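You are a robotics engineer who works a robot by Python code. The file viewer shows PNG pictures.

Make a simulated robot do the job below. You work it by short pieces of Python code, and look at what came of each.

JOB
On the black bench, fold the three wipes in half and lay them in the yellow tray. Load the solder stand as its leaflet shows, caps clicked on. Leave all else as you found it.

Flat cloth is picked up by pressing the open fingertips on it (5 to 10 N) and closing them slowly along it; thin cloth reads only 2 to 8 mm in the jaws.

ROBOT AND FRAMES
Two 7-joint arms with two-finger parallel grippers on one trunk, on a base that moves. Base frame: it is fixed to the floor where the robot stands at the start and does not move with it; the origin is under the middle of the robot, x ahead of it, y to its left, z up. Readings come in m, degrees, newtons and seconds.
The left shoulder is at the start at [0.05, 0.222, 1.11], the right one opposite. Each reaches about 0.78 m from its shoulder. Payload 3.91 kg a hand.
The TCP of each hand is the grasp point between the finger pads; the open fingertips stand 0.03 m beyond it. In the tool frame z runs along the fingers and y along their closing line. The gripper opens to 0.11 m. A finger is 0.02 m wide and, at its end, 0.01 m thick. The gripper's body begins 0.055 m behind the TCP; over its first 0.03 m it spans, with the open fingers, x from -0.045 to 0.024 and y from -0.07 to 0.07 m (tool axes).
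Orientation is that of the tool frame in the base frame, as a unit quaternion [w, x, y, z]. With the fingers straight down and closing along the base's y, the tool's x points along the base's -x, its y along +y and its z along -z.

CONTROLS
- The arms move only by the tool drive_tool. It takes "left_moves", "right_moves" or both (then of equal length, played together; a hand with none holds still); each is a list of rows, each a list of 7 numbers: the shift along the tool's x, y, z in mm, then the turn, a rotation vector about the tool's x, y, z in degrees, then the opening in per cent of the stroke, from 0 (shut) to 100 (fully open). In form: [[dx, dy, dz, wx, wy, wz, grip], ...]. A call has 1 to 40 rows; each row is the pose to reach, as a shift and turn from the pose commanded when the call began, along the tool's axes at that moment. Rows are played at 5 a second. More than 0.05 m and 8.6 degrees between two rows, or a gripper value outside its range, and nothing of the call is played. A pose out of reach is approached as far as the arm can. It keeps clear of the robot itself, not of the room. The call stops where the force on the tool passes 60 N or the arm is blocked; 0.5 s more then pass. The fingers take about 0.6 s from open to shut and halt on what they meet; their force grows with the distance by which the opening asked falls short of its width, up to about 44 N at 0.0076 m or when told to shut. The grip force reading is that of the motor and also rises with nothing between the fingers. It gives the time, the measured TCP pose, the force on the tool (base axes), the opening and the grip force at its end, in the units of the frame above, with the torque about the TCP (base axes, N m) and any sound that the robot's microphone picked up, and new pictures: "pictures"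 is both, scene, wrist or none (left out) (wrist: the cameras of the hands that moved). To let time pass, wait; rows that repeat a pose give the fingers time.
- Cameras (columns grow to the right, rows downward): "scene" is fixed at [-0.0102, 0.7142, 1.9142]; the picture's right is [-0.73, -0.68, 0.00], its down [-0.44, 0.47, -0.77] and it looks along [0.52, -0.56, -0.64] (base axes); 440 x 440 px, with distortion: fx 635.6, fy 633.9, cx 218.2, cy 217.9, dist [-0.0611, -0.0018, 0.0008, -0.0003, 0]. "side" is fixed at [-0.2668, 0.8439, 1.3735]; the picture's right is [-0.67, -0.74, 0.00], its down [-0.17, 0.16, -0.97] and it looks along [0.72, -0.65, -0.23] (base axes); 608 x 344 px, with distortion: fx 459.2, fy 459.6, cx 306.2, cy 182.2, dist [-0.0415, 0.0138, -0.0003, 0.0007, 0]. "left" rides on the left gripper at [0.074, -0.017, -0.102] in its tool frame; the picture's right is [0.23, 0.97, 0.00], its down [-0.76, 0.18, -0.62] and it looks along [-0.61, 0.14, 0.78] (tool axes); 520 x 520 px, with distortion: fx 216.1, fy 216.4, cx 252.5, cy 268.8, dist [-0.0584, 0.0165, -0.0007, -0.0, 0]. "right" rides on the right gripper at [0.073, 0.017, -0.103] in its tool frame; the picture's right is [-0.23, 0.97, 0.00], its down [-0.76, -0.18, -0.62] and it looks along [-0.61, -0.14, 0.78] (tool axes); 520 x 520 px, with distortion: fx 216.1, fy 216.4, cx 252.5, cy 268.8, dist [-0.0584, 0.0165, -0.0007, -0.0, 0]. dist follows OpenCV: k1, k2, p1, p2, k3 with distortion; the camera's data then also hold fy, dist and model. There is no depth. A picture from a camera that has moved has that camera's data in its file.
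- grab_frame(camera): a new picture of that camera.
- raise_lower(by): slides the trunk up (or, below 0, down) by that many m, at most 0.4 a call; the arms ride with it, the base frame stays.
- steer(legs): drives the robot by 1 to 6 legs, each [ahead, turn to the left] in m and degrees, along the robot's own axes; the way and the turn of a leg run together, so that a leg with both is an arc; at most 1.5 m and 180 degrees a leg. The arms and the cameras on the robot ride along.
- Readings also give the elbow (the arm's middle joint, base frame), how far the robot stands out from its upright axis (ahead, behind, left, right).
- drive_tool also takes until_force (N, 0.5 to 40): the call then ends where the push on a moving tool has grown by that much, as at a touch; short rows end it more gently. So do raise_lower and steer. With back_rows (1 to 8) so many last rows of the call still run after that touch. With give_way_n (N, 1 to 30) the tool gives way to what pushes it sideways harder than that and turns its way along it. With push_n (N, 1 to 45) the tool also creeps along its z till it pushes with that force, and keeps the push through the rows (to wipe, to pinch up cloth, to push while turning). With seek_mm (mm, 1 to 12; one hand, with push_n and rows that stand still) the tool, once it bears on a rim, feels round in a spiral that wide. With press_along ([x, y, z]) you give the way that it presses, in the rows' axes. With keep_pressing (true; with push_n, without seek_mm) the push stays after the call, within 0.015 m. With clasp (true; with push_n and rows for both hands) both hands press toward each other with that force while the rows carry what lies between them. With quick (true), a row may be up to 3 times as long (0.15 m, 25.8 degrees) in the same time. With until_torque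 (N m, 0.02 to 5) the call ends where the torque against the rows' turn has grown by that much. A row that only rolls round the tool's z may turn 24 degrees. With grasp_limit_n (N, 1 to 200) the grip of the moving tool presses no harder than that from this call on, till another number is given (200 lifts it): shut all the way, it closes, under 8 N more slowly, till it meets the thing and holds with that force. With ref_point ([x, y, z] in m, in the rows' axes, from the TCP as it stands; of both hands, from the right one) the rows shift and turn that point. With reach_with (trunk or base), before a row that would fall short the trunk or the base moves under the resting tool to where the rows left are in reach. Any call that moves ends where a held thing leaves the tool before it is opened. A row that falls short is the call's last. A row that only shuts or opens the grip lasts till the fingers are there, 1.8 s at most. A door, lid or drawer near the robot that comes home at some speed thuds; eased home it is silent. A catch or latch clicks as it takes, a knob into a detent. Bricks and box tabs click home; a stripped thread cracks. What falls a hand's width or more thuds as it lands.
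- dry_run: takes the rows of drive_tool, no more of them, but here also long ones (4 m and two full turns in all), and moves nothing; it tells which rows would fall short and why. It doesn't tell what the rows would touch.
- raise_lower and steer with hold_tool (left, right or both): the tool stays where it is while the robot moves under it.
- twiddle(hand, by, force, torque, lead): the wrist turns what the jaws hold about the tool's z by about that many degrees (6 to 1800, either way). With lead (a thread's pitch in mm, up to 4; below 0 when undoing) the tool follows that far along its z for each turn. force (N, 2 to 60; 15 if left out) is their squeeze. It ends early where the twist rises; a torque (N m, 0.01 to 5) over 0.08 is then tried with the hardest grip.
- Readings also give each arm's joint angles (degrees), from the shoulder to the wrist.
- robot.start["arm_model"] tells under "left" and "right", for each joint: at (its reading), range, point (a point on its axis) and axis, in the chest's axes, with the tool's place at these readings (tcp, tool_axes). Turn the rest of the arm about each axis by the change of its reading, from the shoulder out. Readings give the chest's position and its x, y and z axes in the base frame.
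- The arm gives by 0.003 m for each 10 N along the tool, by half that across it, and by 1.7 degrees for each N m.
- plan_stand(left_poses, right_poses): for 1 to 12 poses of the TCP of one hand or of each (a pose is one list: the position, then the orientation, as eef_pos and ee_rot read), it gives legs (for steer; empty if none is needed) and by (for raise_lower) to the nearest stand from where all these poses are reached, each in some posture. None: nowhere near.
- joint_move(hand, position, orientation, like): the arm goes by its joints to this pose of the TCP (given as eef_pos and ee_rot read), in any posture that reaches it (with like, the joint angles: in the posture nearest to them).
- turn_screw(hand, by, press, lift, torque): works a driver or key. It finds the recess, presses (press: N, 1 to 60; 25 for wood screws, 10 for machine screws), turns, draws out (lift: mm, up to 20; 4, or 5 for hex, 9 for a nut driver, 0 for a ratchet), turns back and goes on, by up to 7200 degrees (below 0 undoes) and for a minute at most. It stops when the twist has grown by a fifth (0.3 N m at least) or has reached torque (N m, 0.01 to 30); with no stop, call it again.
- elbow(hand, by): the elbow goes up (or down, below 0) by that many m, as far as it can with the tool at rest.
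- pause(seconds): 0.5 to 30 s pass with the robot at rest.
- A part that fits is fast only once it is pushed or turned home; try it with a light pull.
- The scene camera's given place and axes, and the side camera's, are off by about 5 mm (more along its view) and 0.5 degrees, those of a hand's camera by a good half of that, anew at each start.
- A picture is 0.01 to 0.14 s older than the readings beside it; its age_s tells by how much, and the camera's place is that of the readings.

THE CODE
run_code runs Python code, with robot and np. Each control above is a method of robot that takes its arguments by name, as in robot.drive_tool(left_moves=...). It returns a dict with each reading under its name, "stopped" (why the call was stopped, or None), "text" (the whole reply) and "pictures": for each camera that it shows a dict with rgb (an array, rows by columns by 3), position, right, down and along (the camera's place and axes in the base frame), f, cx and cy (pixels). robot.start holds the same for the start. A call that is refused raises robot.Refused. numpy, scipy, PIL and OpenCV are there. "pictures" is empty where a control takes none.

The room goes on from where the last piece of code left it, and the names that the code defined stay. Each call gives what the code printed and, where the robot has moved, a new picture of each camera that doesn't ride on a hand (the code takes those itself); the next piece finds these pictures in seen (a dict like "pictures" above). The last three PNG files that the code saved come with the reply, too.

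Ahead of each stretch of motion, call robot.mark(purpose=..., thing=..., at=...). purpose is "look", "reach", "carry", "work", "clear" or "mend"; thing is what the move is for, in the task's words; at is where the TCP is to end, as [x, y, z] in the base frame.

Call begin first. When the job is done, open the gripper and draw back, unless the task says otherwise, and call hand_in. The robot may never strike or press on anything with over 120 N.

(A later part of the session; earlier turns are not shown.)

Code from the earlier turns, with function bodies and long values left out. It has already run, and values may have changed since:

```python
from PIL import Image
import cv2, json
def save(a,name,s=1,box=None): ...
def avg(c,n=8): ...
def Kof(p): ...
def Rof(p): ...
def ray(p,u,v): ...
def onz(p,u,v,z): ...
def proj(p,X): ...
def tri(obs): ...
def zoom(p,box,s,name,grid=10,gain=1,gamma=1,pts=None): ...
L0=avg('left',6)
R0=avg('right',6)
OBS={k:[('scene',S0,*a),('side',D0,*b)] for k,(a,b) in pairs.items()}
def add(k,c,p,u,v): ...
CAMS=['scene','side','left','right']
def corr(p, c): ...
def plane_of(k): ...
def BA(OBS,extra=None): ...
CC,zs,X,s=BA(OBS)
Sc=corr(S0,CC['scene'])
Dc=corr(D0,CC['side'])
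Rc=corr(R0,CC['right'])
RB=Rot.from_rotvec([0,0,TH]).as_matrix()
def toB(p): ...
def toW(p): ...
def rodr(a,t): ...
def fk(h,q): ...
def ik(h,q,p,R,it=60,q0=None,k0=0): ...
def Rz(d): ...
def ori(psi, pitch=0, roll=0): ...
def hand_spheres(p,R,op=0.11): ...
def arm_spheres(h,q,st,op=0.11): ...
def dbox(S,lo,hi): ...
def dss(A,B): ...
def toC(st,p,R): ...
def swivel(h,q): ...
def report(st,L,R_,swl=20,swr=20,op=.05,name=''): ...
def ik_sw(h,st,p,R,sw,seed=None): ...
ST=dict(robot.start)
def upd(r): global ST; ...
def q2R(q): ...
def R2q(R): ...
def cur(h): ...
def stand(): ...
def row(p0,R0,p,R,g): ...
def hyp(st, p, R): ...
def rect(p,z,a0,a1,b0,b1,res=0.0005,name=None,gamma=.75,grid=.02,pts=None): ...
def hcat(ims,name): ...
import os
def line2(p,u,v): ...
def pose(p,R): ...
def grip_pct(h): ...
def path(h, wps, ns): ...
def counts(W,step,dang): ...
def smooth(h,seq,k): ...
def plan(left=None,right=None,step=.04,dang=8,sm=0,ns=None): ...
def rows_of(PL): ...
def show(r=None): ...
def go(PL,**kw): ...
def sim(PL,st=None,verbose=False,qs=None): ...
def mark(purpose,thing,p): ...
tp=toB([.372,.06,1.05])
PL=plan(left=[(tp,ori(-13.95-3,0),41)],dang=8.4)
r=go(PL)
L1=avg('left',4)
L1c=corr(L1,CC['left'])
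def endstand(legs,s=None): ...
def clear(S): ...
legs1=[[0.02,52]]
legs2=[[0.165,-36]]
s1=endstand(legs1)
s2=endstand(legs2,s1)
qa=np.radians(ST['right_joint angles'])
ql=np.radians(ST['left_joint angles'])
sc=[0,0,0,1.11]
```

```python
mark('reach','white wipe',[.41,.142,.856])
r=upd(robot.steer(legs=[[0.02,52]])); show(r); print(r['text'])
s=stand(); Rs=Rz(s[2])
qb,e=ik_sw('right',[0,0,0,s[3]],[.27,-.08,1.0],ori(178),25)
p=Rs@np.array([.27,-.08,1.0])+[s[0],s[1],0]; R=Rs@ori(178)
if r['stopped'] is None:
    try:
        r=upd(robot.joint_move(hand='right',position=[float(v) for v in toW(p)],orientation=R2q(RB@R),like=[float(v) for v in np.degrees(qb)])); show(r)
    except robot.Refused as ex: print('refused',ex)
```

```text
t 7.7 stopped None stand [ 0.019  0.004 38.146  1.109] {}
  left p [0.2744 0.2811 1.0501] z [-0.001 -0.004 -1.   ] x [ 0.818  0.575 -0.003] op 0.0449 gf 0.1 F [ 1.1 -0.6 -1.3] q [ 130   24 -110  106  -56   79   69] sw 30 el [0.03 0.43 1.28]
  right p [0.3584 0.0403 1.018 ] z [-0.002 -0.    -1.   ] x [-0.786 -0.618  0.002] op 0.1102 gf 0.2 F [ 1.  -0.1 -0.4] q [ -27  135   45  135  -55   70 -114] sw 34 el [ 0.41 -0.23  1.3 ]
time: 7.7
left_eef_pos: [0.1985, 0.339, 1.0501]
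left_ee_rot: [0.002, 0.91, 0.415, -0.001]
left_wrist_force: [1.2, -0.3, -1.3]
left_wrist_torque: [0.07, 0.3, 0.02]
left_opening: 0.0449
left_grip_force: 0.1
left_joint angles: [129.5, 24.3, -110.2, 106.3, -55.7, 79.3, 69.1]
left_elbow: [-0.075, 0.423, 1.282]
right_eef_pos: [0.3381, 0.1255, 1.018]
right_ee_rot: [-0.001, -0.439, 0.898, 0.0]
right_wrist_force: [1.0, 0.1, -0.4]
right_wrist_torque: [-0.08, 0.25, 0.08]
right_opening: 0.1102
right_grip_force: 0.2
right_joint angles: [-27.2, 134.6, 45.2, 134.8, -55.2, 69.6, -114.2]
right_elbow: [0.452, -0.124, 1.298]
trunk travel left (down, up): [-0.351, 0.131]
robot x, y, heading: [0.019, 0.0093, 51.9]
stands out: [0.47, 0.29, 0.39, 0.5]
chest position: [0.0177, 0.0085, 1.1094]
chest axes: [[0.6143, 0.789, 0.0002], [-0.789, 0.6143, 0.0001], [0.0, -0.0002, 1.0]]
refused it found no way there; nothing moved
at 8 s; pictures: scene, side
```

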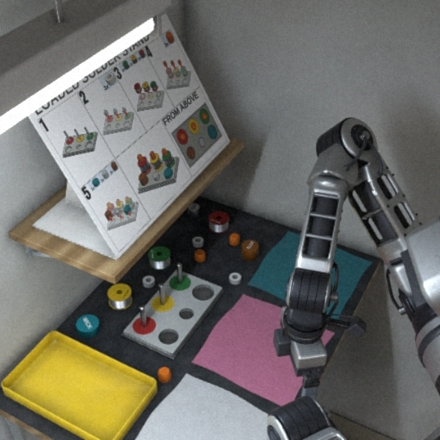

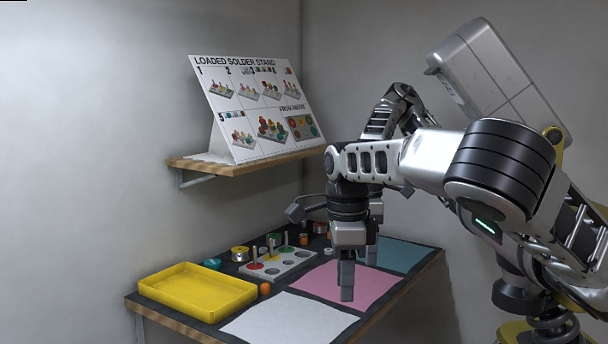

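```python
qa=np.radians(ST['right_joint angles']); ql=np.radians(ST['left_joint angles']); s=stand(); SL=arm_spheres('left',ql,s,.045)[0]
pa=fk('right',qa)[0]
for tgt in([.27,-.08,1.0],[.30,-.12,1.0],[.32,-.16,1.0],[.30,-.12,.95],[.36,-.2,1.0]):
 for sw in(25,5):
  qb,e=ik_sw('right',[0,0,0,s[3]],tgt,ori(178),sw); pb=fk('right',qb)[0]; dv=0;aa=1;wl=1;low=9;tilt=0
  for t in np.linspace(0,1,21):
    q=qa+(qb-qa)*t; p,R,_,_=fk('right',q); u=np.clip((p-pa)@(pb-pa)/((pb-pa)@(pb-pa)),0,1); dv=max(dv,np.linalg.norm(p-pa-u*(pb-pa))); low=min(low,p[2]+s[3]); tilt=max(tilt,np.degrees(np.arccos(-R[2,2])))
    S=arm_spheres('right',q,s)[0]; aa=min(aa,dss(S,SL)); wl=min(wl,clear(S)['wall'])
  print(tgt,sw,np.degrees(qb).round(),f'e {e:.3f} dev {dv:.3f} low {low:.3f} tilt {tilt:.0f} arm {aa:.3f} wall {wl:.3f}')
D1=corr(avg('side',4),CC['side'])
pts=[proj(D1,toW([s[0]+x*np.cos(np.radians(s[2]))-y*np.sin(np.radians(s[2])),s[1]+x*np.sin(np.radians(s[2]))+y*np.cos(np.radians(s[2])),z]))[0] for x,y in((0,0),(.05,0),(.1,0),(.15,0)) for z in(.8,.85,.9,.95,1.0)]
zoom(D1,(440,220,608,344),7,'a.png',gamma=.6,pts=pts,grid=20); print(np.round(pts))
```

```text
[0.27, -0.08, 1.0] 25 [ 125.   31. -104.  132.  -64.   75.  -85.] e 0.000 dev 0.084 low 1.000 tilt 43 arm 0.027 wall 0.091
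[0.27, -0.08, 1.0] 5 [104.  33. -84. 132. -72.  92. -78.] e 0.000 dev 0.090 low 1.000 tilt 34 arm 0.029 wall 0.094
[0.3, -0.12, 1.0] 25 [ 129.   39. -112.  130.  -64.   75.  -96.] e 0.000 dev 0.091 low 1.000 tilt 40 arm 0.048 wall 0.088
[0.3, -0.12, 1.0] 5 [106.  42. -88. 130. -73.  92. -89.] e 0.000 dev 0.100 low 1.000 tilt 30 arm 0.048 wall 0.092
[0.32, -0.16, 1.0] 25 [ 134.   45. -120.  129.  -64.   75. -106.] e 0.000 dev 0.100 low 0.999 tilt 37 arm 0.082 wall 0.086
[0.32, -0.16, 1.0] 5 [108.  50. -92. 129. -73.  92. -99.] e 0.000 dev 0.111 low 0.999 tilt 27 arm 0.086 wall 0.089
[0.3, -0.12, 0.95] 25 [ 123.   38. -116.  133.  -74.   70.  -92.] e 0.000 dev 0.091 low 0.950 tilt 38 arm 0.064 wall 0.090
[0.3, -0.12, 0.95] 5 [100.  42. -93. 133. -82.  88. -88.] e 0.000 dev 0.103 low 0.950 tilt 28 arm 0.073 wall 0.093
[0.36, -0.2, 1.0] 25 [ 136.   48. -128.  122.  -65.   76. -118.] e 0.000 dev 0.106 low 0.994 tilt 36 arm 0.106 wall 0.084
[0.36, -0.2, 1.0] 5 [ 111.   55.  -97.  122.  -75.   92. -112.] e 0.000 dev 0.120 low 0.994 tilt 25 arm 0.106 wall 0.087
[[523. 374.]
 [526. 351.]
 [530. 328.]
 [533. 305.]
 [536. 281.]
 [499. 375.]
 [502. 353.]
 [505. 330.]
 [508. 306.]
 [511. 282.]
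 [474. 376.]
 [477. 354.]
 [480. 331.]
 [482. 307.]
 [485. 282.]
 [450. 378.]
 [452. 355.]
 [454. 332.]
 [456. 308.]
 [459. 283.]]
at 8 s; pictures: a.png
```

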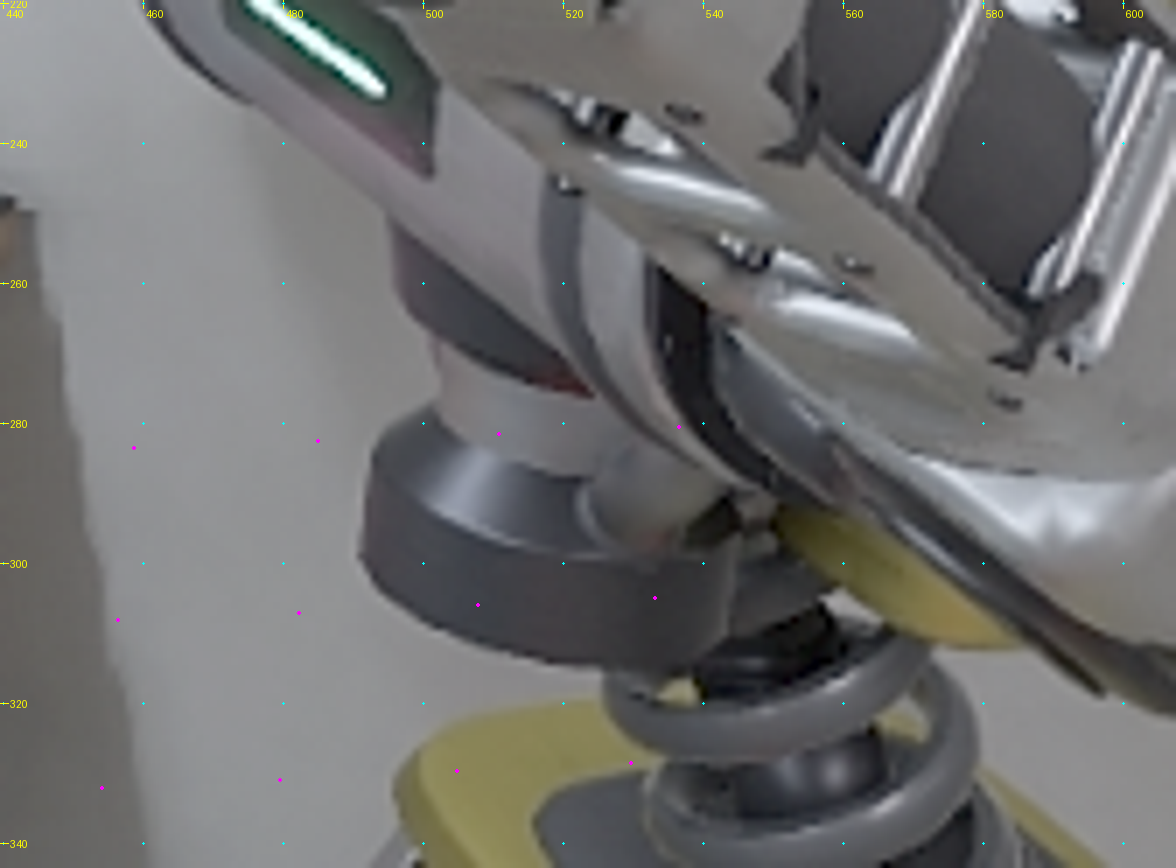

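```python
mark('reach','white wipe',[.41,.142,.856])
s=stand(); Rs=Rz(s[2])
for tgt,sw in(([.30,-.12,.96],15),([.32,-.16,.97],10),([.36,-.2,.98],5)):
    qb,e=ik_sw('right',[0,0,0,s[3]],tgt,ori(178),sw)
    p=Rs@np.array(tgt)+[s[0],s[1],0]; R=Rs@ori(178)
    try:
        r=upd(robot.joint_move(hand='right',position=[float(v) for v in toW(p)],orientation=R2q(RB@R),like=[float(v) for v in np.degrees(qb)])); show(r); break
    except robot.Refused as ex: print('refused',tgt,ex)
```

```text
t 12.7 stopped None stand [ 0.019  0.004 38.162  1.109] {}
  left p [0.2743 0.2814 1.05  ] z [-0.001 -0.004 -1.   ] x [ 0.818  0.575 -0.003] op 0.0449 gf 0.2 F [ 1.6 -1.2 -0.6] q [ 130   24 -110  106  -56   79   69] sw 30 el [0.03 0.43 1.28]
  right p [0.3296 0.0947 0.96  ] z [ 0.002  0.    -1.   ] x [-0.805 -0.593 -0.002] op 0.1102 gf 0.0 F [1.2 1.1 0.3] q [ 113   41 -104  132  -76   80  -90] sw 15 el [ 0.48 -0.15  1.2 ]
at 13 s; pictures: scene, side
```

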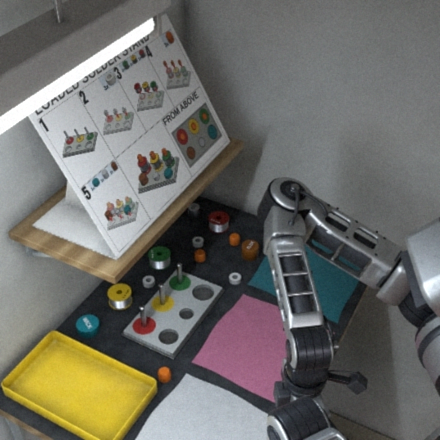

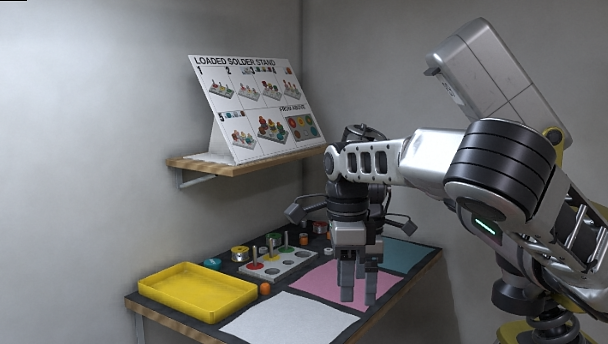

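```python
ZB=0.825
def tip(p,R,g=None): return (np.array(p,float)-0.03*R[:,2],R,g)
legs2=[[0.178,-36]]; s2=endstand(legs2); print(s2)
seqL=[tip([.563,.136,.875],ori(0,8),41),tip([.563,.136,ZB],ori(0,8),41),tip([.563,.136,.96],ori(0,8),0),tip([.70,.12,.965],ori(0,15,25),0),tip([.83,.10,.96],ori(0,22,28),0),tip([.83,.21,.84],ori(0,22,30),0)]
seqR=[tip([.408,.142,.875],ori(180,-5),41),tip([.408,.142,ZB],ori(180,-5),41),tip([.408,.142,.96],ori(180,-5),0),tip([.545,.12,.965],ori(180,-15),0),tip([.675,.10,.96],ori(180,-25),0),tip([.675,.21,.84],ori(180,-25),0)]
H=lambda seq:[(*hyp(s2,p,R),g) for p,R,g in seq]
PLh={'left':H(seqL),'right':H(seqR)}
print(robot.dry_run(**rows_of(PLh))['text'])
PL=plan(left=PLh['left'],right=PLh['right']); 
back={h:[(*(lambda pc,Rc_:(Rz(s2[2])@pc+[s2[0],s2[1],s2[3]],Rz(s2[2])@Rc_))(*toC(stand(),p,R)),g) for p,R,g in PL[h]] for h in PL}
sim(back,st=s2); print(counts({'left':PLh['left'],'right':PLh['right']},.04,8))
```

```text
[0.184, 0.065, 2.162, 1.109]
every row is in reach
rows 25 {'left err': (0, 0), 'l wall': (601, 5), 'l back': (23, 19), 'l shelf': (5, 0), 'right err': (0, 0), 'r wall': (168, 0), 'r back': (226, 19), 'r shelf': (23, 19), 'arm-arm': (19, 1)}
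  end left [  87   28 -105   58  -63   42   22] sw 13
  end right [  96  -13 -111   70 -103   69  -89] sw 22
[np.int64(6), np.int64(2), np.int64(4), np.int64(4), np.int64(4), np.int64(5)]
at 13 s; pictures: scene, side
```

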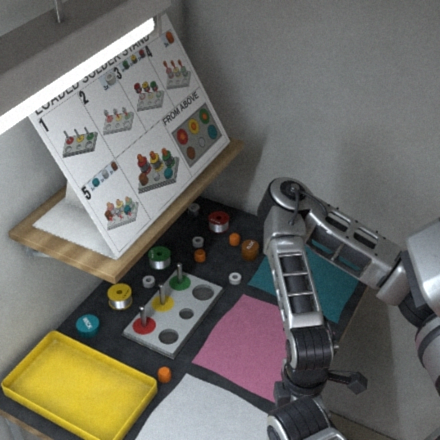

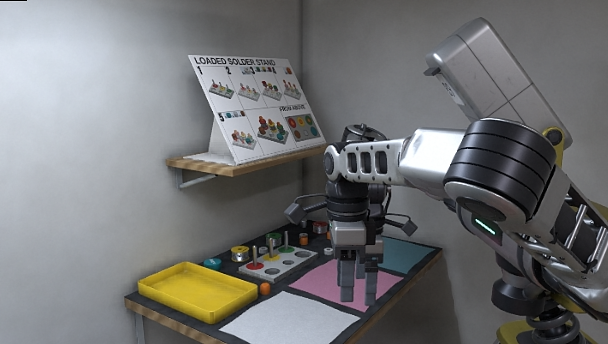

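```python
mark('reach','white wipe',[.56,.136,.905])
PL=plan(left=PLh['left'][:1],right=PLh['right'][:1],step=.035); sim(PL)
r=go(PL); show(r)
if r['stopped'] is None:
    r=upd(robot.steer(legs=legs2)); show(r); print(r['text'])
L2=avg('left',4); R2=avg('right',4)
hcat([Image.fromarray(L2['rgb']).resize((780,780)),Image.fromarray(R2['rgb']).resize((780,780))],'a.png')
```

```text
rows 7 {'left err': (0, 0), 'l wall': (734, 0), 'l back': (536, 0), 'l shelf': (355, 0), 'right err': (0, 0), 'r wall': (346, 0), 'r back': (356, 0), 'r shelf': (116, 0), 'arm-arm': (17, 2)}
  end left [ 119   19 -124  116  -82   57   87] sw 36
  end right [ 107   -6 -102  119  -86   72  -55] sw 22
t 14.7 stopped None stand [ 0.019  0.004 38.162  1.109] {}
  left p [0.2803 0.2816 0.9042] z [ 0.114  0.083 -0.99 ] x [0.8   0.583 0.141] op 0.0449 gf 0.0 F [ 1.3 -0.8  0.5] q [ 119   19 -124  116  -83   58   87] sw 35 el [0.07 0.43 1.24]
  right p [0.1525 0.1979 0.9044] z [ 0.068  0.05  -0.996] x [-0.807 -0.584 -0.084] op 0.0449 gf 0.0 F [0.3 1.6 2.4] q [ 106   -6 -102  119  -86   73  -55] sw 21 el [0.39 0.07 1.19]
t 22.3 stopped stopped in leg 1: the robot was blocked (base on something outside, ahead, 0.10 m up); the commanded pose is now the measured one stand [ 0.106  0.051 18.084  1.109] {}
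  left p [0.447  0.2214 0.9045] z [ 0.135  0.038 -0.99 ] x [0.952 0.271 0.14 ] op 0.0449 gf 0.0 F [ 0.2 -0.8  0.4] q [ 119   19 -123  116  -83   58   87] sw 35 el [0.3  0.43 1.24]
  right p [0.2982 0.1864 0.9045] z [ 0.078  0.023 -0.997] x [-0.959 -0.27  -0.081] op 0.0449 gf 0.1 F [1.4 0.4 2.3] q [ 106   -6 -102  119  -86   73  -55] sw 21 el [ 0.48 -0.01  1.19]
time: 22.3
left_eef_pos: [0.3805, 0.3226, 0.9045]
left_ee_rot: [-0.018, 0.964, 0.257, 0.068]
left_wrist_force: [0.4, -0.7, 0.4]
left_wrist_torque: [0.13, 0.15, 0.06]
left_opening: 0.0449
left_grip_force: 0.0
left_joint angles: [118.5, 19.2, -123.4, 116.4, -82.7, 58.1, 87.3]
left_elbow: [0.19, 0.495, 1.237]
right_eef_pos: [0.2445, 0.2528, 0.9045]
right_ee_rot: [0.039, -0.256, 0.966, 0.011]
right_wrist_force: [1.3, 0.7, 2.3]
right_wrist_torque: [-0.27, 0.33, -0.05]
right_opening: 0.0449
right_grip_force: 0.1
right_joint angles: [106.2, -5.8, -102.1, 118.7, -86.0, 73.1, -55.1]
right_elbow: [0.465, 0.105, 1.188]
trunk travel left (down, up): [-0.351, 0.131]
robot x, y, heading: [0.0934, 0.0731, 32.2]
stands out: [0.46, 0.29, 0.37, 0.29]
chest position: [0.0907, 0.0746, 1.1094]
chest axes: [[0.8477, 0.5304, -0.0001], [-0.5304, 0.8477, 0.0001], [0.0001, 0.0, 1.0]]
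stops so far: 1
stopped in leg 1: the robot was blocked (base on something outside, ahead, 0.10 m up); the commanded pose is now the measured one
at 22 s; pictures: scene, side, a.png
```

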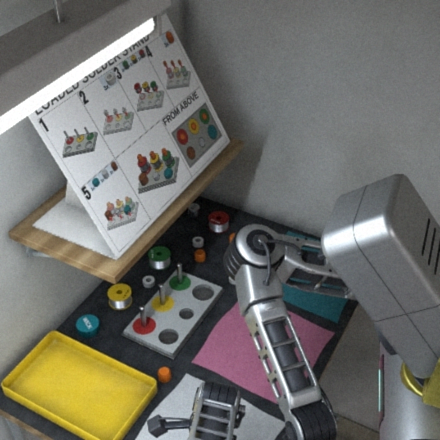

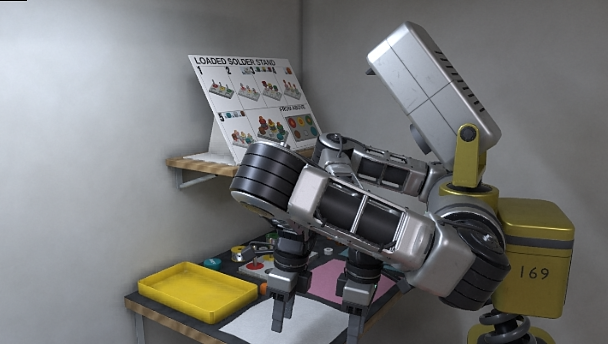

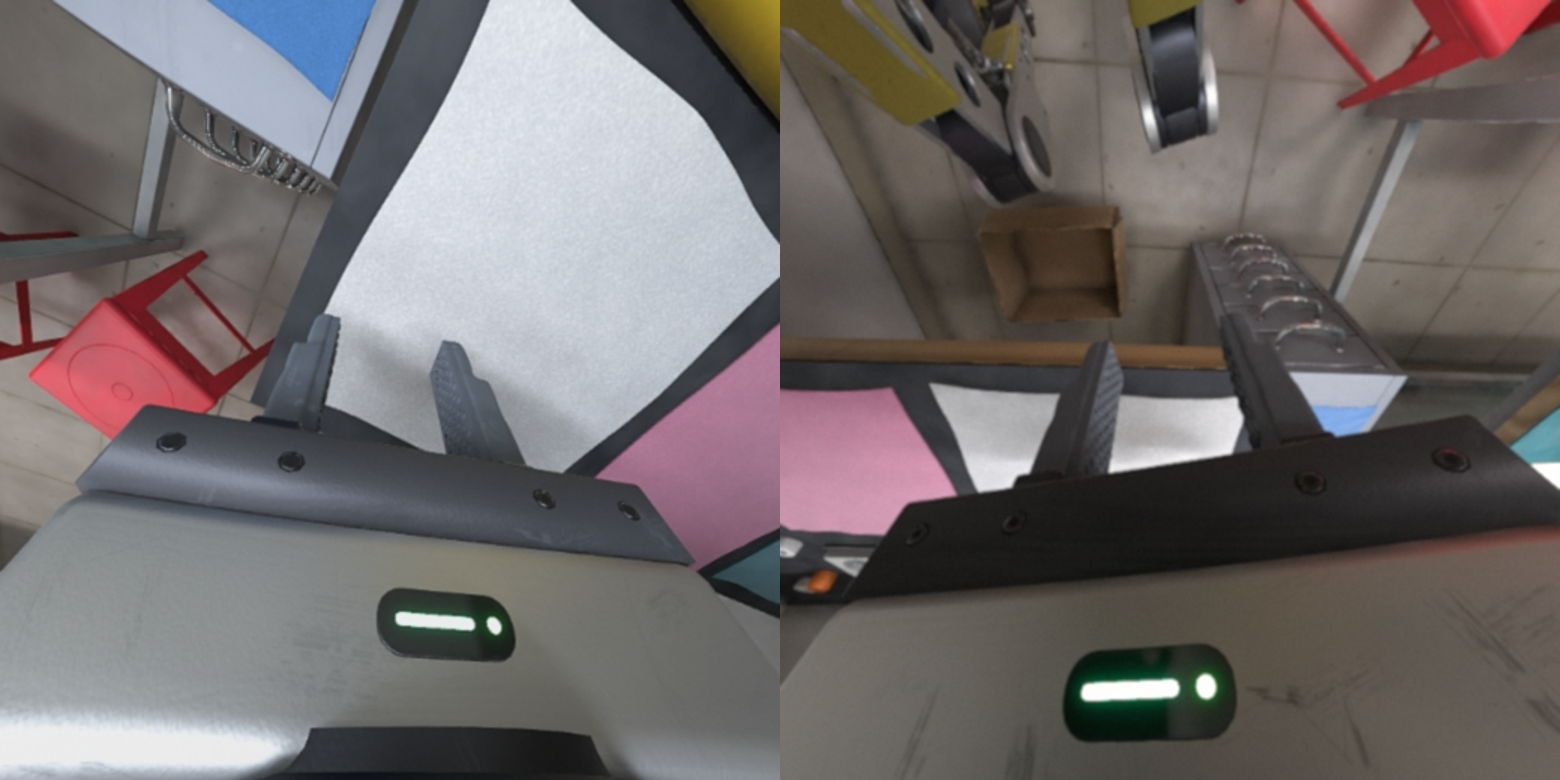

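```python
R2c=corr(R2,CC['right']); L2c=corr(L2,CC['left'])
i1=rect(Rc,0,-.1,1.0,-.65,.8,res=.002,grid=.1,gamma=.6); i2=rect(R2c,0,-.1,1.0,-.65,.8,res=.002,grid=.1,gamma=.6); hcat([i1,i2],'a.png')
zoom(R2,(110,110,250,230),8,'b.png',gamma=.6)
```

```text
at 22 s; pictures: a.png, b.png
```

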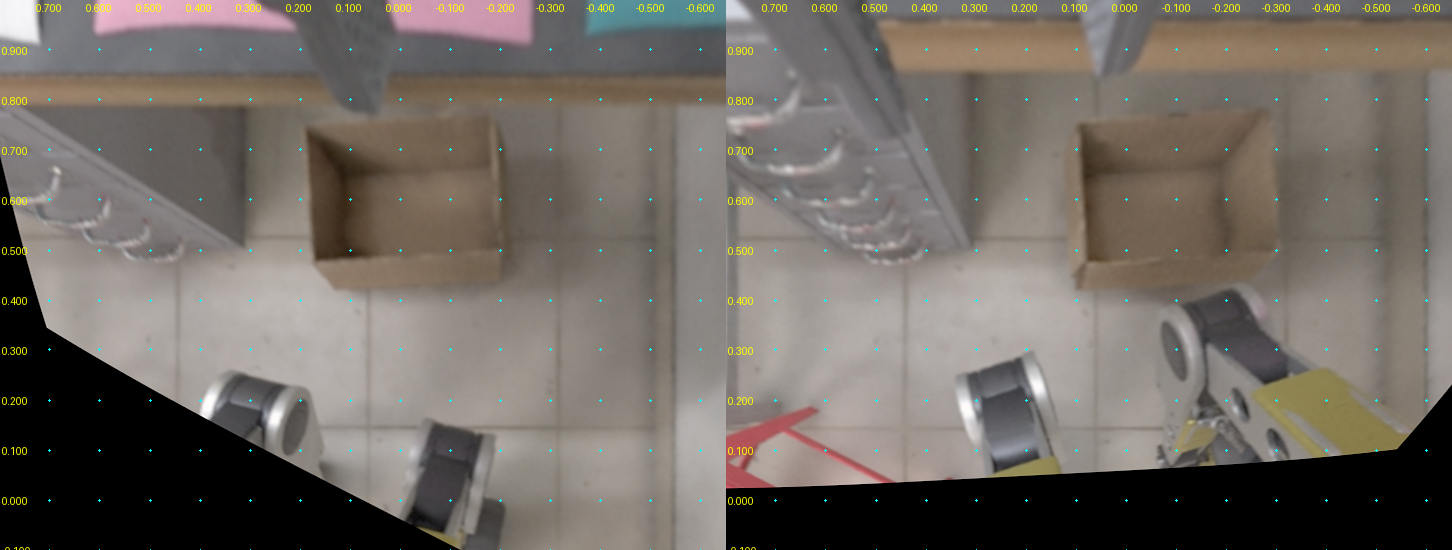

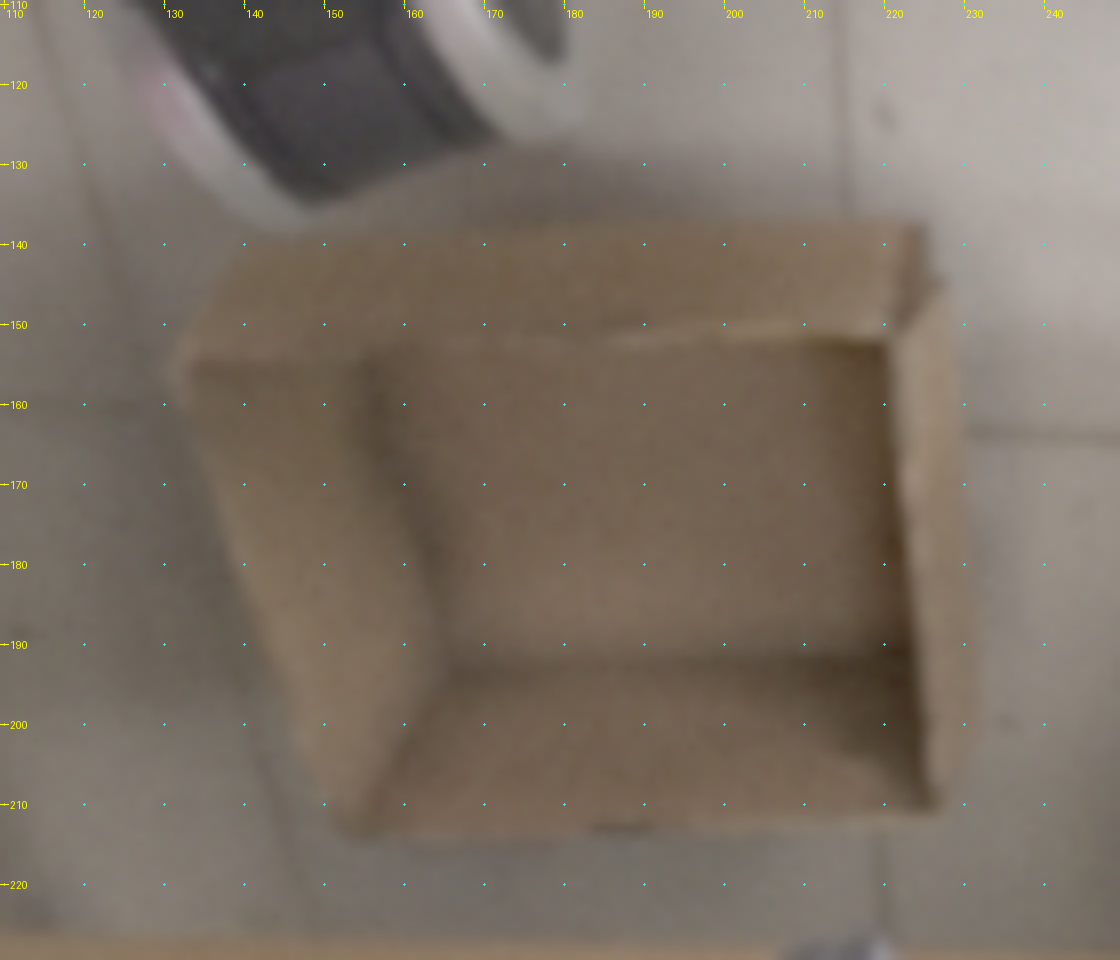

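```python
def hsim(st,seqL,seqR,dry=True,qs=None):
    H=lambda seq:[(*hyp(st,p,R),g) for p,R,g in seq]
    PLh={h:H(s) for h,s in(('left',seqL),('right',seqR)) if s}
    if dry: print(robot.dry_run(**rows_of(PLh))['text'])
    PL=plan(**PLh); s=stand()
    back={h:[(*(lambda pc,Rc_:(Rz(st[2])@pc+[st[0],st[1],st[3]],Rz(st[2])@Rc_))(*toC(s,p,R)),g) for p,R,g in PL[h]] for h in PL}
    print(np.cumsum(counts(PLh,.04,8))); return sim(back,st=st)
def oriR(pitch,roll=0): return ori(0,pitch,roll)@Rz(180)   # camera toward the robot, same lean convention as ori(0,..)
s=stand()
seqL=[tip([.563,.136,ZB],ori(0,18),41),tip([.563,.15,.96],ori(0,18),0),tip([.70,.24,.965],ori(0,26,0),0),tip([.825,.265,.96],ori(0,34,0),0),tip([.825,.19,.90],ori(0,34,-8),0),tip([.825,.13,.84],ori(0,34,-22),0)]
seqR=[tip([.408,.142,ZB],oriR(18),41),tip([.408,.155,.96],oriR(18),0),tip([.545,.24,.965],oriR(26,-15),0),tip([.67,.265,.96],oriR(34,-28),0),tip([.67,.19,.90],oriR(34,-28),0),tip([.67,.13,.84],oriR(34,-28),0)]
for st in([s[0],s[1],0,1.11],[s[0],s[1],0,1.07],[s[0],s[1],-5,1.11]):
    print(st); hsim(st,seqL,seqR)
print('strut',[toB(tri([(Sc,*a),(Dc,*b)])[0]) for a,b in(((29,351.5),(179,186.5)),)],tri([(Sc,29,351.5),(Dc,179,186.5)])[1])
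r=robot.plan_stand(left_poses=[pose(*tip([.563,-.377,ZB],ori(0,18))[:2])],right_poses=[pose(*tip([.408,-.368,ZB],oriR(18))[:2])]); print(r['text'],endstand(r['legs']) if r.get('legs') else None)
r=robot.plan_stand(left_poses=[pose(*tip([.563,-.12,ZB],ori(0,18))[:2])],right_poses=[pose(*tip([.408,-.113,ZB],oriR(18))[:2])]); print(r['text'],endstand(r['legs']) if r.get('legs') else None)
```

```text
[np.float64(0.10600913668174147), np.float64(0.05053427490319665), 0, 1.11]
left hand would fall short: row 6 (row 6: the arm is stretched; short by 0.011 m and 2.0 degrees; the last pose is in reach with the trunk moved by -0.05 m; with reach_with the robot looks for a place from which the rows are in reach)
[ 3  7 12 16 19 22]
rows 22 {'left err': (-6, 21), 'l wall': (559, 21), 'l back': (62, 15), 'l shelf': (30, 18), 'right err': (0, 0), 'r wall': (259, 21), 'r back': (233, 15), 'r shelf': (84, 16), 'arm-arm': (-5, 21)}
  end left [  84  -15 -125   15  -99   57   37] sw 32
  end right [  93   10 -114   85 -128   39  -70] sw 20
[np.float64(0.10600913668174147), np.float64(0.05053427490319665), 0, 1.07]
every row is in reach
[ 2  6 11 15 18 21]
rows 21 {'left err': (-1, 20), 'l wall': (556, 20), 'l back': (62, 14), 'l shelf': (30, 17), 'right err': (0, 0), 'r wall': (251, 20), 'r back': (233, 14), 'r shelf': (84, 15), 'arm-arm': (-11, 20)}
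  end left [  87  -17 -129   11  -90   60   31] sw 37
  end right [  96   11 -111   87 -122   42  -75] sw 19
[np.float64(0.10600913668174147), np.float64(0.05053427490319665), -5, 1.11]
every row is in reach
[ 3  7 12 16 19 22]
rows 22 {'left err': (0, 0), 'l wall': (555, 21), 'l back': (62, 15), 'l shelf': (29, 19), 'right err': (0, 0), 'r wall': (264, 21), 'r back': (233, 15), 'r shelf': (84, 16), 'arm-arm': (5, 21)}
  end left [  91   -6 -136   31  -91   56   47] sw 45
  end right [  91    3 -113   79 -124   37  -76] sw 19
strut [array([0.6814, 0.2903, 1.1448])] [18.1, 18.1]
legs: [[0.0, 71.6], [-0.2372, 0.0], [0.0, -131.6]]
by: 0.1 [0.105, -0.187, -41.916, 1.109]
legs: [[0.0, 71.6], [-0.2372, 0.0], [0.0, -71.6]]
by: 0.0 [0.105, -0.187, 18.084, 1.109]
at 22 s; pictures: scene, side
```

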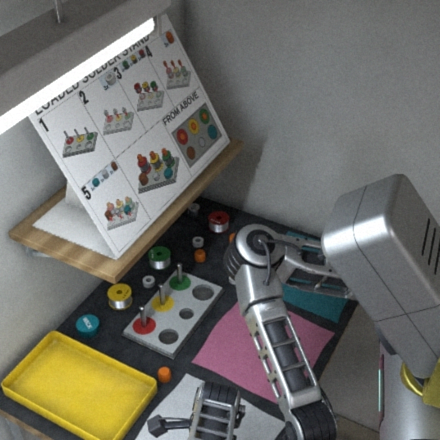

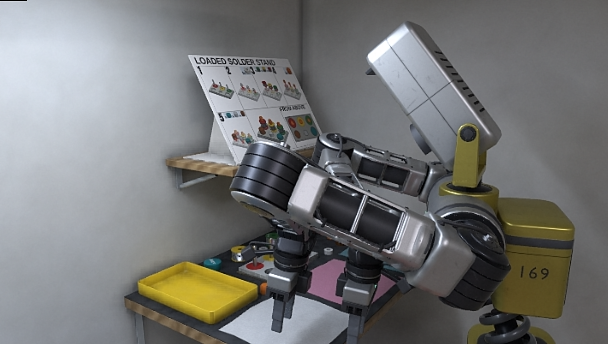

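```python
seqL=[tip([.563,.136,ZB],ori(0,18),41),tip([.563,.15,.96],ori(0,18),0),tip([.70,.24,.965],ori(0,26,0),0),tip([.828,.265,.96],ori(0,30,0),0),tip([.828,.19,.90],ori(0,30,-5),0),tip([.828,.13,.84],ori(0,30,-15),0)]
seqR=[tip([.408,.142,ZB],oriR(18),41),tip([.408,.155,.96],oriR(18),0),tip([.545,.24,.965],oriR(26,-18),0),tip([.673,.265,.96],oriR(34,-35),0),tip([.673,.19,.90],oriR(34,-35),0),tip([.673,.13,.84],oriR(34,-35),0)]
pkL=[tip([.563,-.12,.9],ori(0,18),41),tip([.563,-.12,ZB],ori(0,18),41),tip([.563,-.12,.96],ori(0,18),0),tip([.563,.1,.96],ori(0,18),0)]
pkR=[tip([.408,-.113,.9],oriR(18),41),tip([.408,-.113,ZB],oriR(18),41),tip([.408,-.113,.96],oriR(18),0),tip([.408,.1,.96],oriR(18),0)]
for st in([s[0],s[1],-8,1.11],[s[0],s[1],-12,1.11]):
    print(st); hsim(st,seqL,seqR); hsim(st,pkL,pkR)
```

```text
[np.float64(0.10600913668174147), np.float64(0.05053427490319665), -8, 1.11]
every row is in reach
[ 3  7 12 16 19 22]
rows 22 {'left err': (0, 0), 'l wall': (548, 0), 'l back': (48, 15), 'l shelf': (28, 19), 'right err': (0, 0), 'r wall': (250, 21), 'r back': (230, 15), 'r shelf': (81, 15), 'arm-arm': (27, 21)}
  end left [  94    2 -135   37  -84   55   46] sw 44
  end right [  87    3 -110   76 -125   31  -78] sw 14
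every row is in reach
[ 6  8 12 18]
rows 18 {'left err': (0, 0), 'l wall': (345, 5), 'l back': (279, 5), 'l shelf': (37, 11), 'right err': (-7, 5), 'r wall': (85, 11), 'r back': (426, 0), 'r shelf': (185, 0), 'arm-arm': (44, 0)}
  end left [ 128   29 -122  114  -82   66   85] sw 33
  end right [ 128   -5 -102  113  -77   67  -73] sw 40
[np.float64(0.10600913668174147), np.float64(0.05053427490319665), -12, 1.11]
right hand would fall short: row 4 (row 4: joint 2 at its end (1 is at the shoulder); short by 0.042 m and 6.0 degrees; the last pose is in reach with the trunk moved by -0.15 m; with reach_with the robot looks for a place from which the rows are in reach)
[ 4  8 13 17 20 23]
rows 23 {'left err': (0, 0), 'l wall': (522, 0), 'l back': (48, 16), 'l shelf': (25, 21), 'right err': (-43, 15), 'r wall': (253, 22), 'r back': (230, 17), 'r shelf': (77, 15), 'arm-arm': (33, 22)}
  end left [  98    9 -138   47  -86   53   53] sw 47
  end right [  82   -2 -104   71 -122   33  -88] sw 7
every row is in reach
[ 5  7 11 17]
rows 17 {'left err': (0, 0), 'l wall': (345, 4), 'l back': (279, 4), 'l shelf': (37, 10), 'right err': (0, 0), 'r wall': (78, 10), 'r back': (445, 0), 'r shelf': (204, 0), 'arm-arm': (46, 0)}
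  end left [ 131   34 -125  117  -83   66   88] sw 33
  end right [122  -7 -98 111 -81  73 -75] sw 33
at 22 s; pictures: scene, side
```

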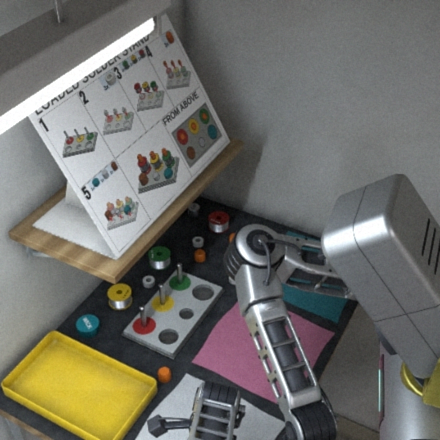

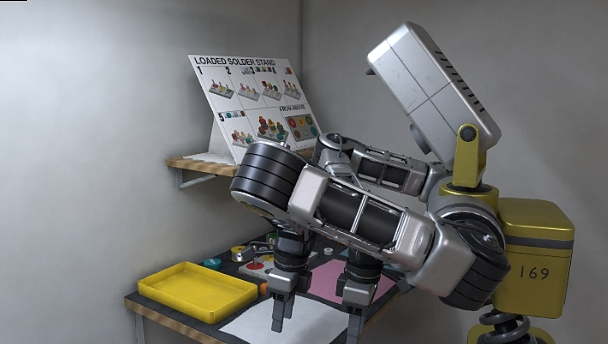

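```python
mark('reach','white wipe',[.554,.136,.854])
r=upd(robot.steer(legs=[[0,-25]])); show(r)
if r['stopped'] is None:
    PL=plan(left=[tip([.563,.136,ZB+.014],ori(0,18),41)],right=[tip([.408,.142,ZB+.014],oriR(18),41)],step=.025,dang=5); sim(PL)
    r=go(PL); show(r)
L3=avg('left',4); R3=avg('right',4)
hcat([Image.fromarray(L3['rgb']).resize((780,780)),Image.fromarray(R3['rgb']).resize((780,780))],'a.png')
```

```text
t 24.1 stopped None stand [ 0.106  0.051 -6.475  1.109] {}
  left p [0.487  0.0649 0.9044] z [ 0.14  -0.022 -0.99 ] x [ 0.979 -0.147  0.142] op 0.0449 gf 0.0 F [ 0.5 -0.8 -0.5] q [ 119   19 -124  116  -83   58   87] sw 35 el [0.45 0.32 1.24]
  right p [0.3367 0.0943 0.9046] z [ 0.082 -0.01  -0.997] x [-0.985  0.152 -0.082] op 0.0449 gf 0.0 F [ 1.2 -0.4  1.2] q [ 106   -6 -102  119  -86   73  -55] sw 21 el [ 0.42 -0.16  1.19]
rows 5 {'left err': (0, 0), 'l wall': (545, 0), 'l back': (279, 4), 'l shelf': (121, 2), 'right err': (0, 0), 'r wall': (310, 0), 'r back': (417, 0), 'r shelf': (175, 0), 'arm-arm': (45, 0)}
  end left [ 117   27 -135  116 -101   52   95] sw 38
  end right [ 105  -16 -110  106  -99   71  -62] sw 27
t 25.6 stopped None stand [ 0.106  0.051 -6.498  1.109] {}
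  left p [0.5539 0.136  0.8673] z [ 0.307 -0.    -0.952] x [ 0.952 -0.004  0.307] op 0.0449 gf 0.1 F [-0.4 -0.7  1.5] q [ 110   32 -126  116 -105   60   93] sw 28 el [0.44 0.38 1.19]
  right p [0.3989 0.1418 0.8676] z [ 0.305  0.003 -0.952] x [-0.952  0.    -0.305] op 0.0449 gf 0.1 F [ 0.9 -0.1  0.1] q [ 105  -16 -110  106  -99   70  -62] sw 27 el [ 0.41 -0.11  1.18]
at 26 s; pictures: scene, side, a.png
```

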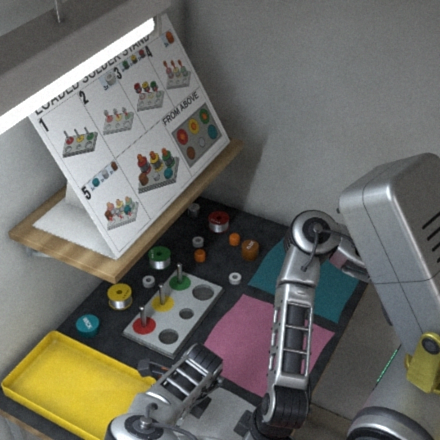

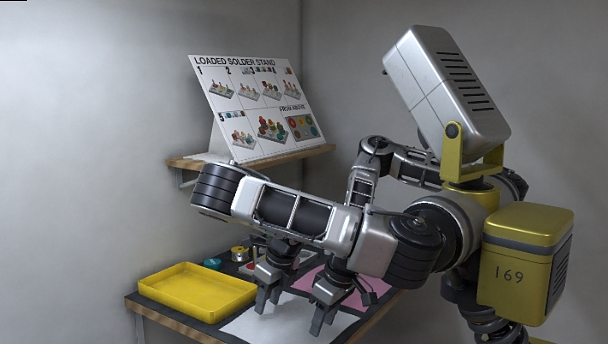

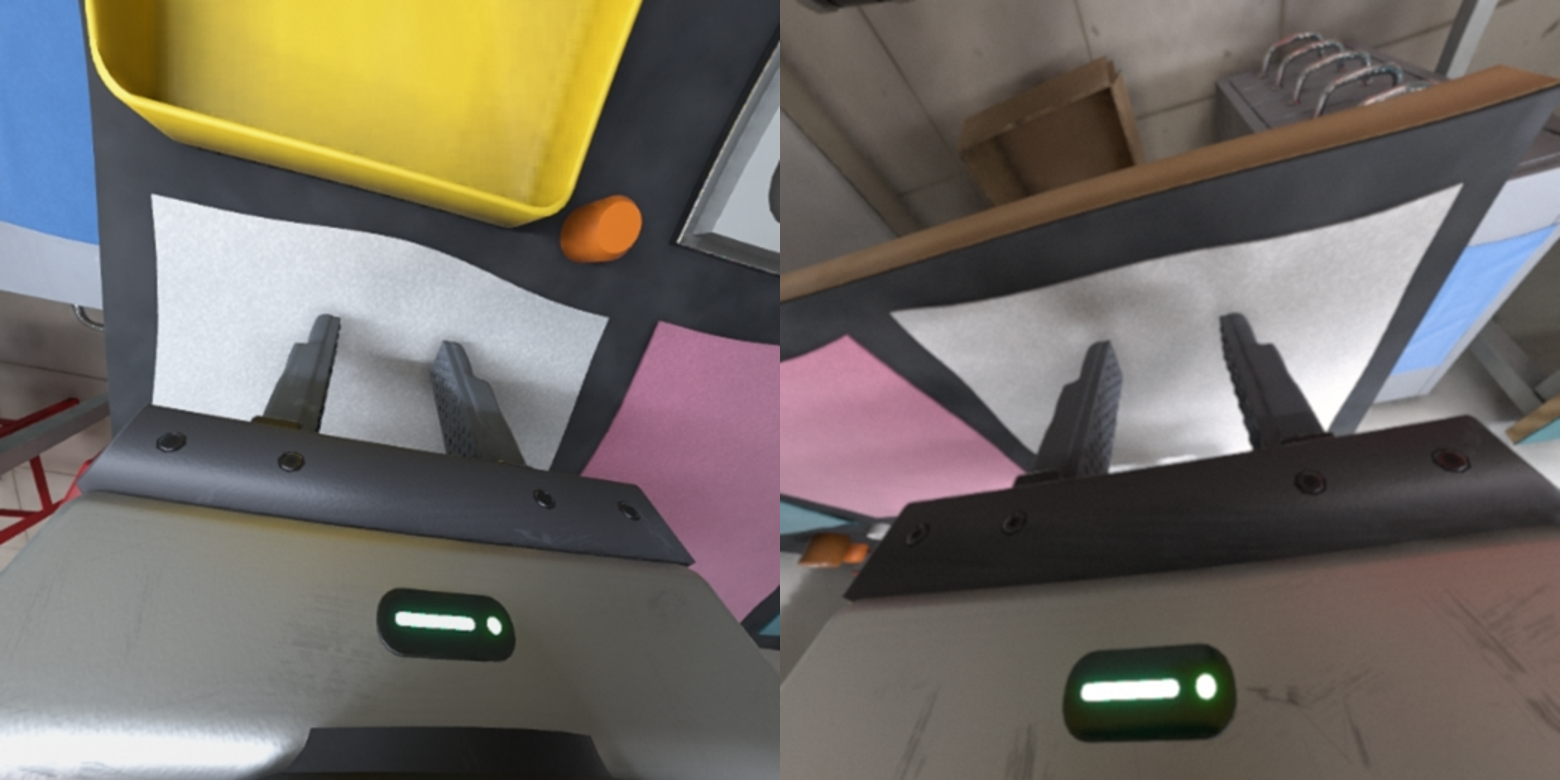

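```python
def sub(p,u,v,w=4):
    g=cv2.cvtColor(p['rgb'],cv2.COLOR_RGB2GRAY).astype(np.float32)
    c=cv2.cornerSubPix(g,np.array([[[u,v]]],np.float32),(w,w),(-1,-1),(3,50,.01))[0,0]
    return (float(c[0]),float(c[1])) if np.hypot(c[0]-u,c[1]-v)<2 else (u,v)
for cam,p,sc_,d in(('left',L3,1.5,dict(whiteFL=(151,194),whiteFR=(609,317),pinkFL=(659,321))),('right',R3,1.5,dict(whiteNR=(109,312),whiteNL=(683,183),pinkNL=(67,334))),('left',L1,2,dict(whiteNL=(134,362),whiteNR=(431,343),pinkNL=(470,332),pinkNR=(787,324),tealNL=(832,313))),('right',R2,1.5,dict(whiteNR=(148,382),pinkNL=(111,388)))):
    for k,(u,v) in d.items():
        u,v=(u+.5)/sc_-.5,(v+.5)/sc_-.5; uv=sub(p,u,v); add(k,cam,p,*uv); print(k,np.round([u,v],1),np.round(uv,1),proj(corr(p,CC[cam]),X[k]).round(1))
CC,zs,X,sol=BA(OBS); print(zs,np.sqrt(np.mean(sol.fun**2)))
for c in CAMS: print(c,CC[c][:3]*1000,np.degrees(CC[c][3:]))
for k in('whiteFL','whiteFR','whiteNL','whiteNR','discR','discY','discG'): print(k,toB(X[k]))
```

```text
whiteFL [100.5 129.2] [100.4 128.8] [[ 89.7 137.2]]
whiteFR [405.8 211.2] [405.4 211.5] [[396.1 218. ]]
pinkFL [439.2 213.8] [439.2 213.5] [[429.3 219. ]]
whiteNR [ 72.5 207.8] [ 72.8 208.2] [[ 68.9 211.7]]
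whiteNL [455.2 121.8] [455.  121.6] [[453.5 124.4]]
pinkNL [ 44.5 222.5] [ 44.  222.8] [[ 40.4 226.8]]
whiteNL [ 66.8 180.8] [ 67.2 180.7] [[ 65.1 185.1]]
whiteNR [215.2 171.2] [214.5 171.1] [[210.4 175.9]]
pinkNL [234.8 165.8] [234.3 166.1] [[229.4 171.3]]
pinkNR [393.2 161.8] [393.4 161.2] [[386.5 166. ]]
tealNL [415.8 156.2] [414.4 156.4] [[406.8 161.8]]
whiteNR [ 98.5 254.5] [ 98.9 255. ] [[ 98.4 257. ]]
pinkNL [ 73.8 258.5] [ 73.5 257.9] [[ 73.2 260. ]]
[0.8223 0.8364] 0.38966626678100624
scene [1.1193 0.5304 4.8159] [-0.0482 -0.644  -0.0718]
side [-0.385   0.5235 -5.7798] [0.2163 0.0823 0.197 ]
left [-3.0246  1.5791  0.7064] [0.0609 0.2408 0.0683]
right [-3.8666  1.7942  6.782 ] [-0.0246 -0.0916 -0.0026]
whiteFL [0.6055 0.2496 0.8222]
whiteFR [0.5998 0.0209 0.8224]
whiteNL [0.3737 0.2563 0.8225]
whiteNR [0.3687 0.0282 0.8222]
discR [ 0.7396 -0.0342  0.8364]
discY [ 0.7392 -0.109   0.8364]
discG [ 0.7397 -0.1843  0.8364]
at 26 s; pictures: none, as the robot has not moved
```

```python
TP={}  # tool pose (world) at each picture
def toolW(h,S=None): S=S or ST; return np.array(S[h+'_eef_pos']),q2R(S[h+'_ee_rot'])
def camT(h,p,S):
    t,R=toolW(h,S); q=dict(p); q['position']=R.T@(np.array(p['position'])-t); Rc_=Rof(p)@R; q['right'],q['down'],q['along']=Rc_; return q
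CT={'left':camT('left',L3,ST),'right':camT('right',R3,ST)}
for h in CT: print(h,CT[h]['position'],Rof(CT[h]))
ims=[]
for h,pa,pb in(('left',L0,L3),('right',R0,R3)):
    row_=[]
    for p,op in((pa,.1102),(pb,.0449)):
        for s_ in(-1,1):
            c=corr(CT[h],CC[h]); pts=proj(c,[[x,s_*(op/2+dy),.03] for x in(-.01,.01) for dy in(0,.01)]); m=pts.mean(0).round().astype(int)
            zoom(p,(m[0]-22,m[1]-22,m[0]+22,m[1]+22),9,'t.png',pts=pts,gamma=.6); row_.append(Image.open('t.png').copy())
    hcat(row_,'t.png'); ims.append(Image.open('t.png').copy())
def vcat(ims,name):
    W=max(i.width for i in ims);H=sum(i.height for i in ims);o=Image.new('RGB',(W,H));y=0
    for i in ims:o.paste(i,(0,y));y+=i.height
    o.save(name)
os.remove('t.png'); vcat(ims,'a.png')
```

```text
left [ 0.0725 -0.0168 -0.103 ] [[ 0.2272  0.9738  0.    ]
 [-0.7615  0.1777 -0.6233]
 [-0.607   0.1416  0.782 ]]
right [ 0.0731  0.017  -0.1009] [[-0.2261  0.9741 -0.0009]
 [-0.7613 -0.1773 -0.6237]
 [-0.6077 -0.1403  0.7817]]
at 26 s; pictures: a.png
```

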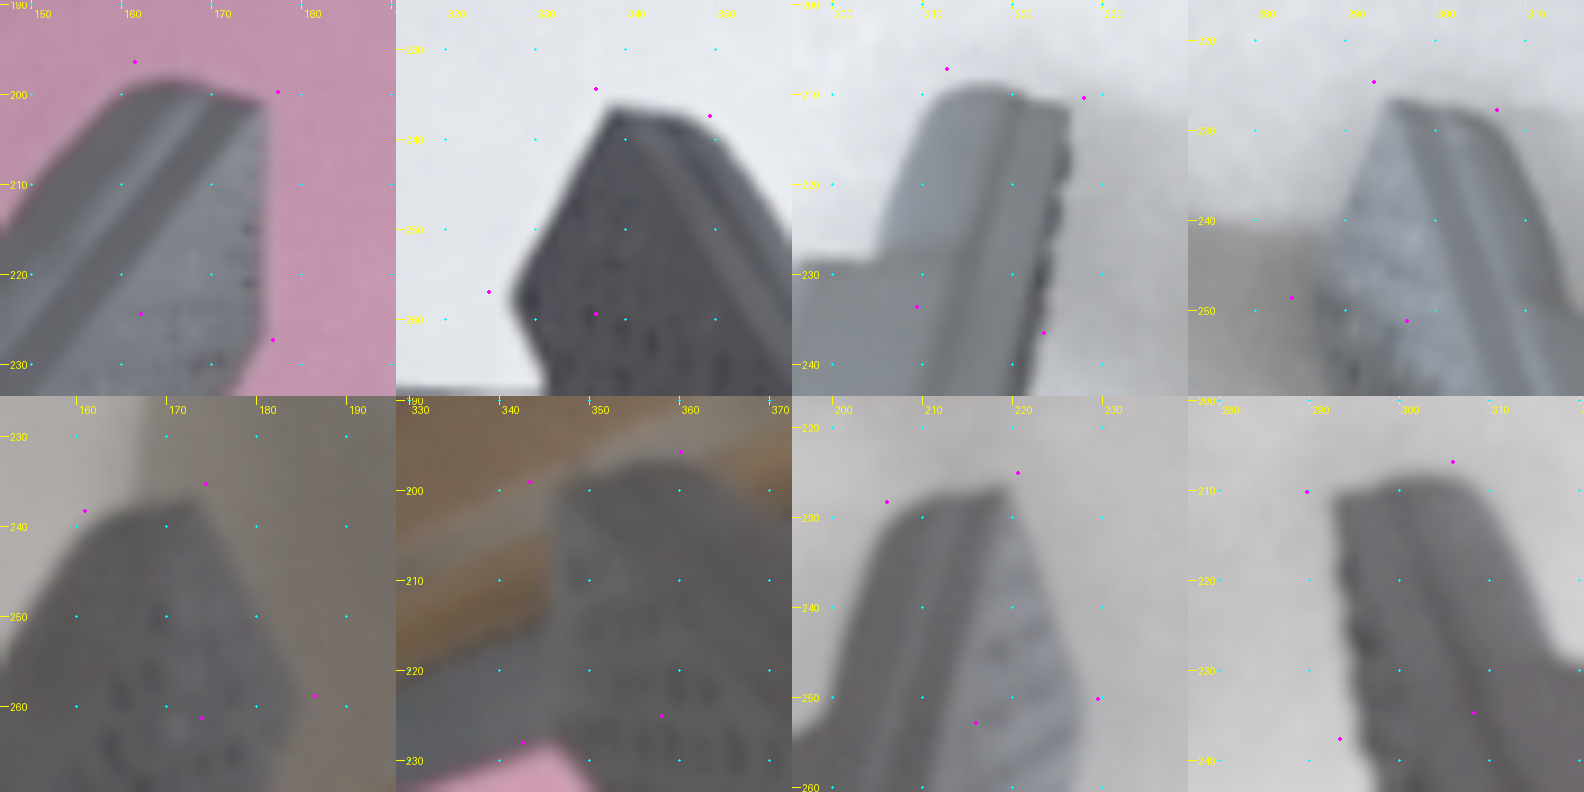

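```python
MNT={'left':np.array([.074,-.017,-.102]),'right':np.array([.073,.017,-.103])}
MR={h:Rof(CT[h]) for h in CT}
def avg(c,n=4):
    rs=[robot.grab_frame(camera=c) for i in range(n)]; ps=[r['pictures'][c] for r in rs]
    p=dict(ps[-1]); p['rgb']=np.clip(np.mean([q['rgb'].astype(float) for q in ps],0),0,255).astype(np.uint8)
    if c in MNT: p['tool']=toolW(c); p['op']=ST[c+'_opening']; p['told']=np.array(p['position'])
    return p
def both(name='a.png',n=3,s=780):
    global Lp,Rp
    Lp=avg('left',n);Rp=avg('right',n); hcat([Image.fromarray(Lp['rgb']).resize((s,s),Image.LANCZOS),Image.fromarray(Rp['rgb']).resize((s,s),Image.LANCZOS)],name)
def pinch(L,R_,g0=41):
    gs=[g0]*6+list(np.arange(g0-4.5,10,-4.5))+[0,0]
    PL={}
    for h,T_ in(('left',L),('right',R_)):
        if T_ is None: continue
        a=path(h,[T_],[2]); PL[h]=a+[(a[-1][0],a[-1][1],float(g)) for g in gs[2:]]
    return go(PL,push_n=8)
mark('work','white wipe',[.556,.133,.854])
r=pinch(tip([.565,.133,.829],ori(0,18),41),tip([.410,.139,.829],oriR(18),41)); show(r); print(r['text'][-400:])
both()
```

```text
t 30.2 stopped None stand [ 0.105  0.05  -6.497  1.109] {}
  left p [0.5573 0.1322 0.8533] z [ 0.31  -0.002 -0.951] x [0.951 0.003 0.31 ] op 0.002 gf 40.9 F [-2.  -0.5  8.7] q [ 108   31 -127  114 -107   59   94] sw 28 el [0.45 0.38 1.18]
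  right p [0.4029 0.1392 0.8527] z [ 0.316 -0.004 -0.949] x [-0.949 -0.005 -0.316] op 0.002 gf 43.8 F [1.5 0.3 9.2] q [ 104  -17 -112  105 -101   69  -62] sw 27 el [ 0.41 -0.1   1.17]

left joints allow a turn about the tool's z of: [270.0, -80.0]
right joints allow a turn about the tool's z of: [260.0, -110.0]
trunk travel left (down, up): [-0.351, 0.131]
robot x, y, heading: [0.0929, 0.0734, 7.5]
stands out: [0.5, 0.29, 0.43, 0.29]
chest position: [0.0899, 0.0743, 1.1095]
chest axes: [[0.9915, 0.1297, 0.001], [-0.1297, 0.9915, 0.0004], [-0.0009, -0.0005, 1.0]]
stops so far: 1
at 30 s; pictures: scene, side, a.png
```

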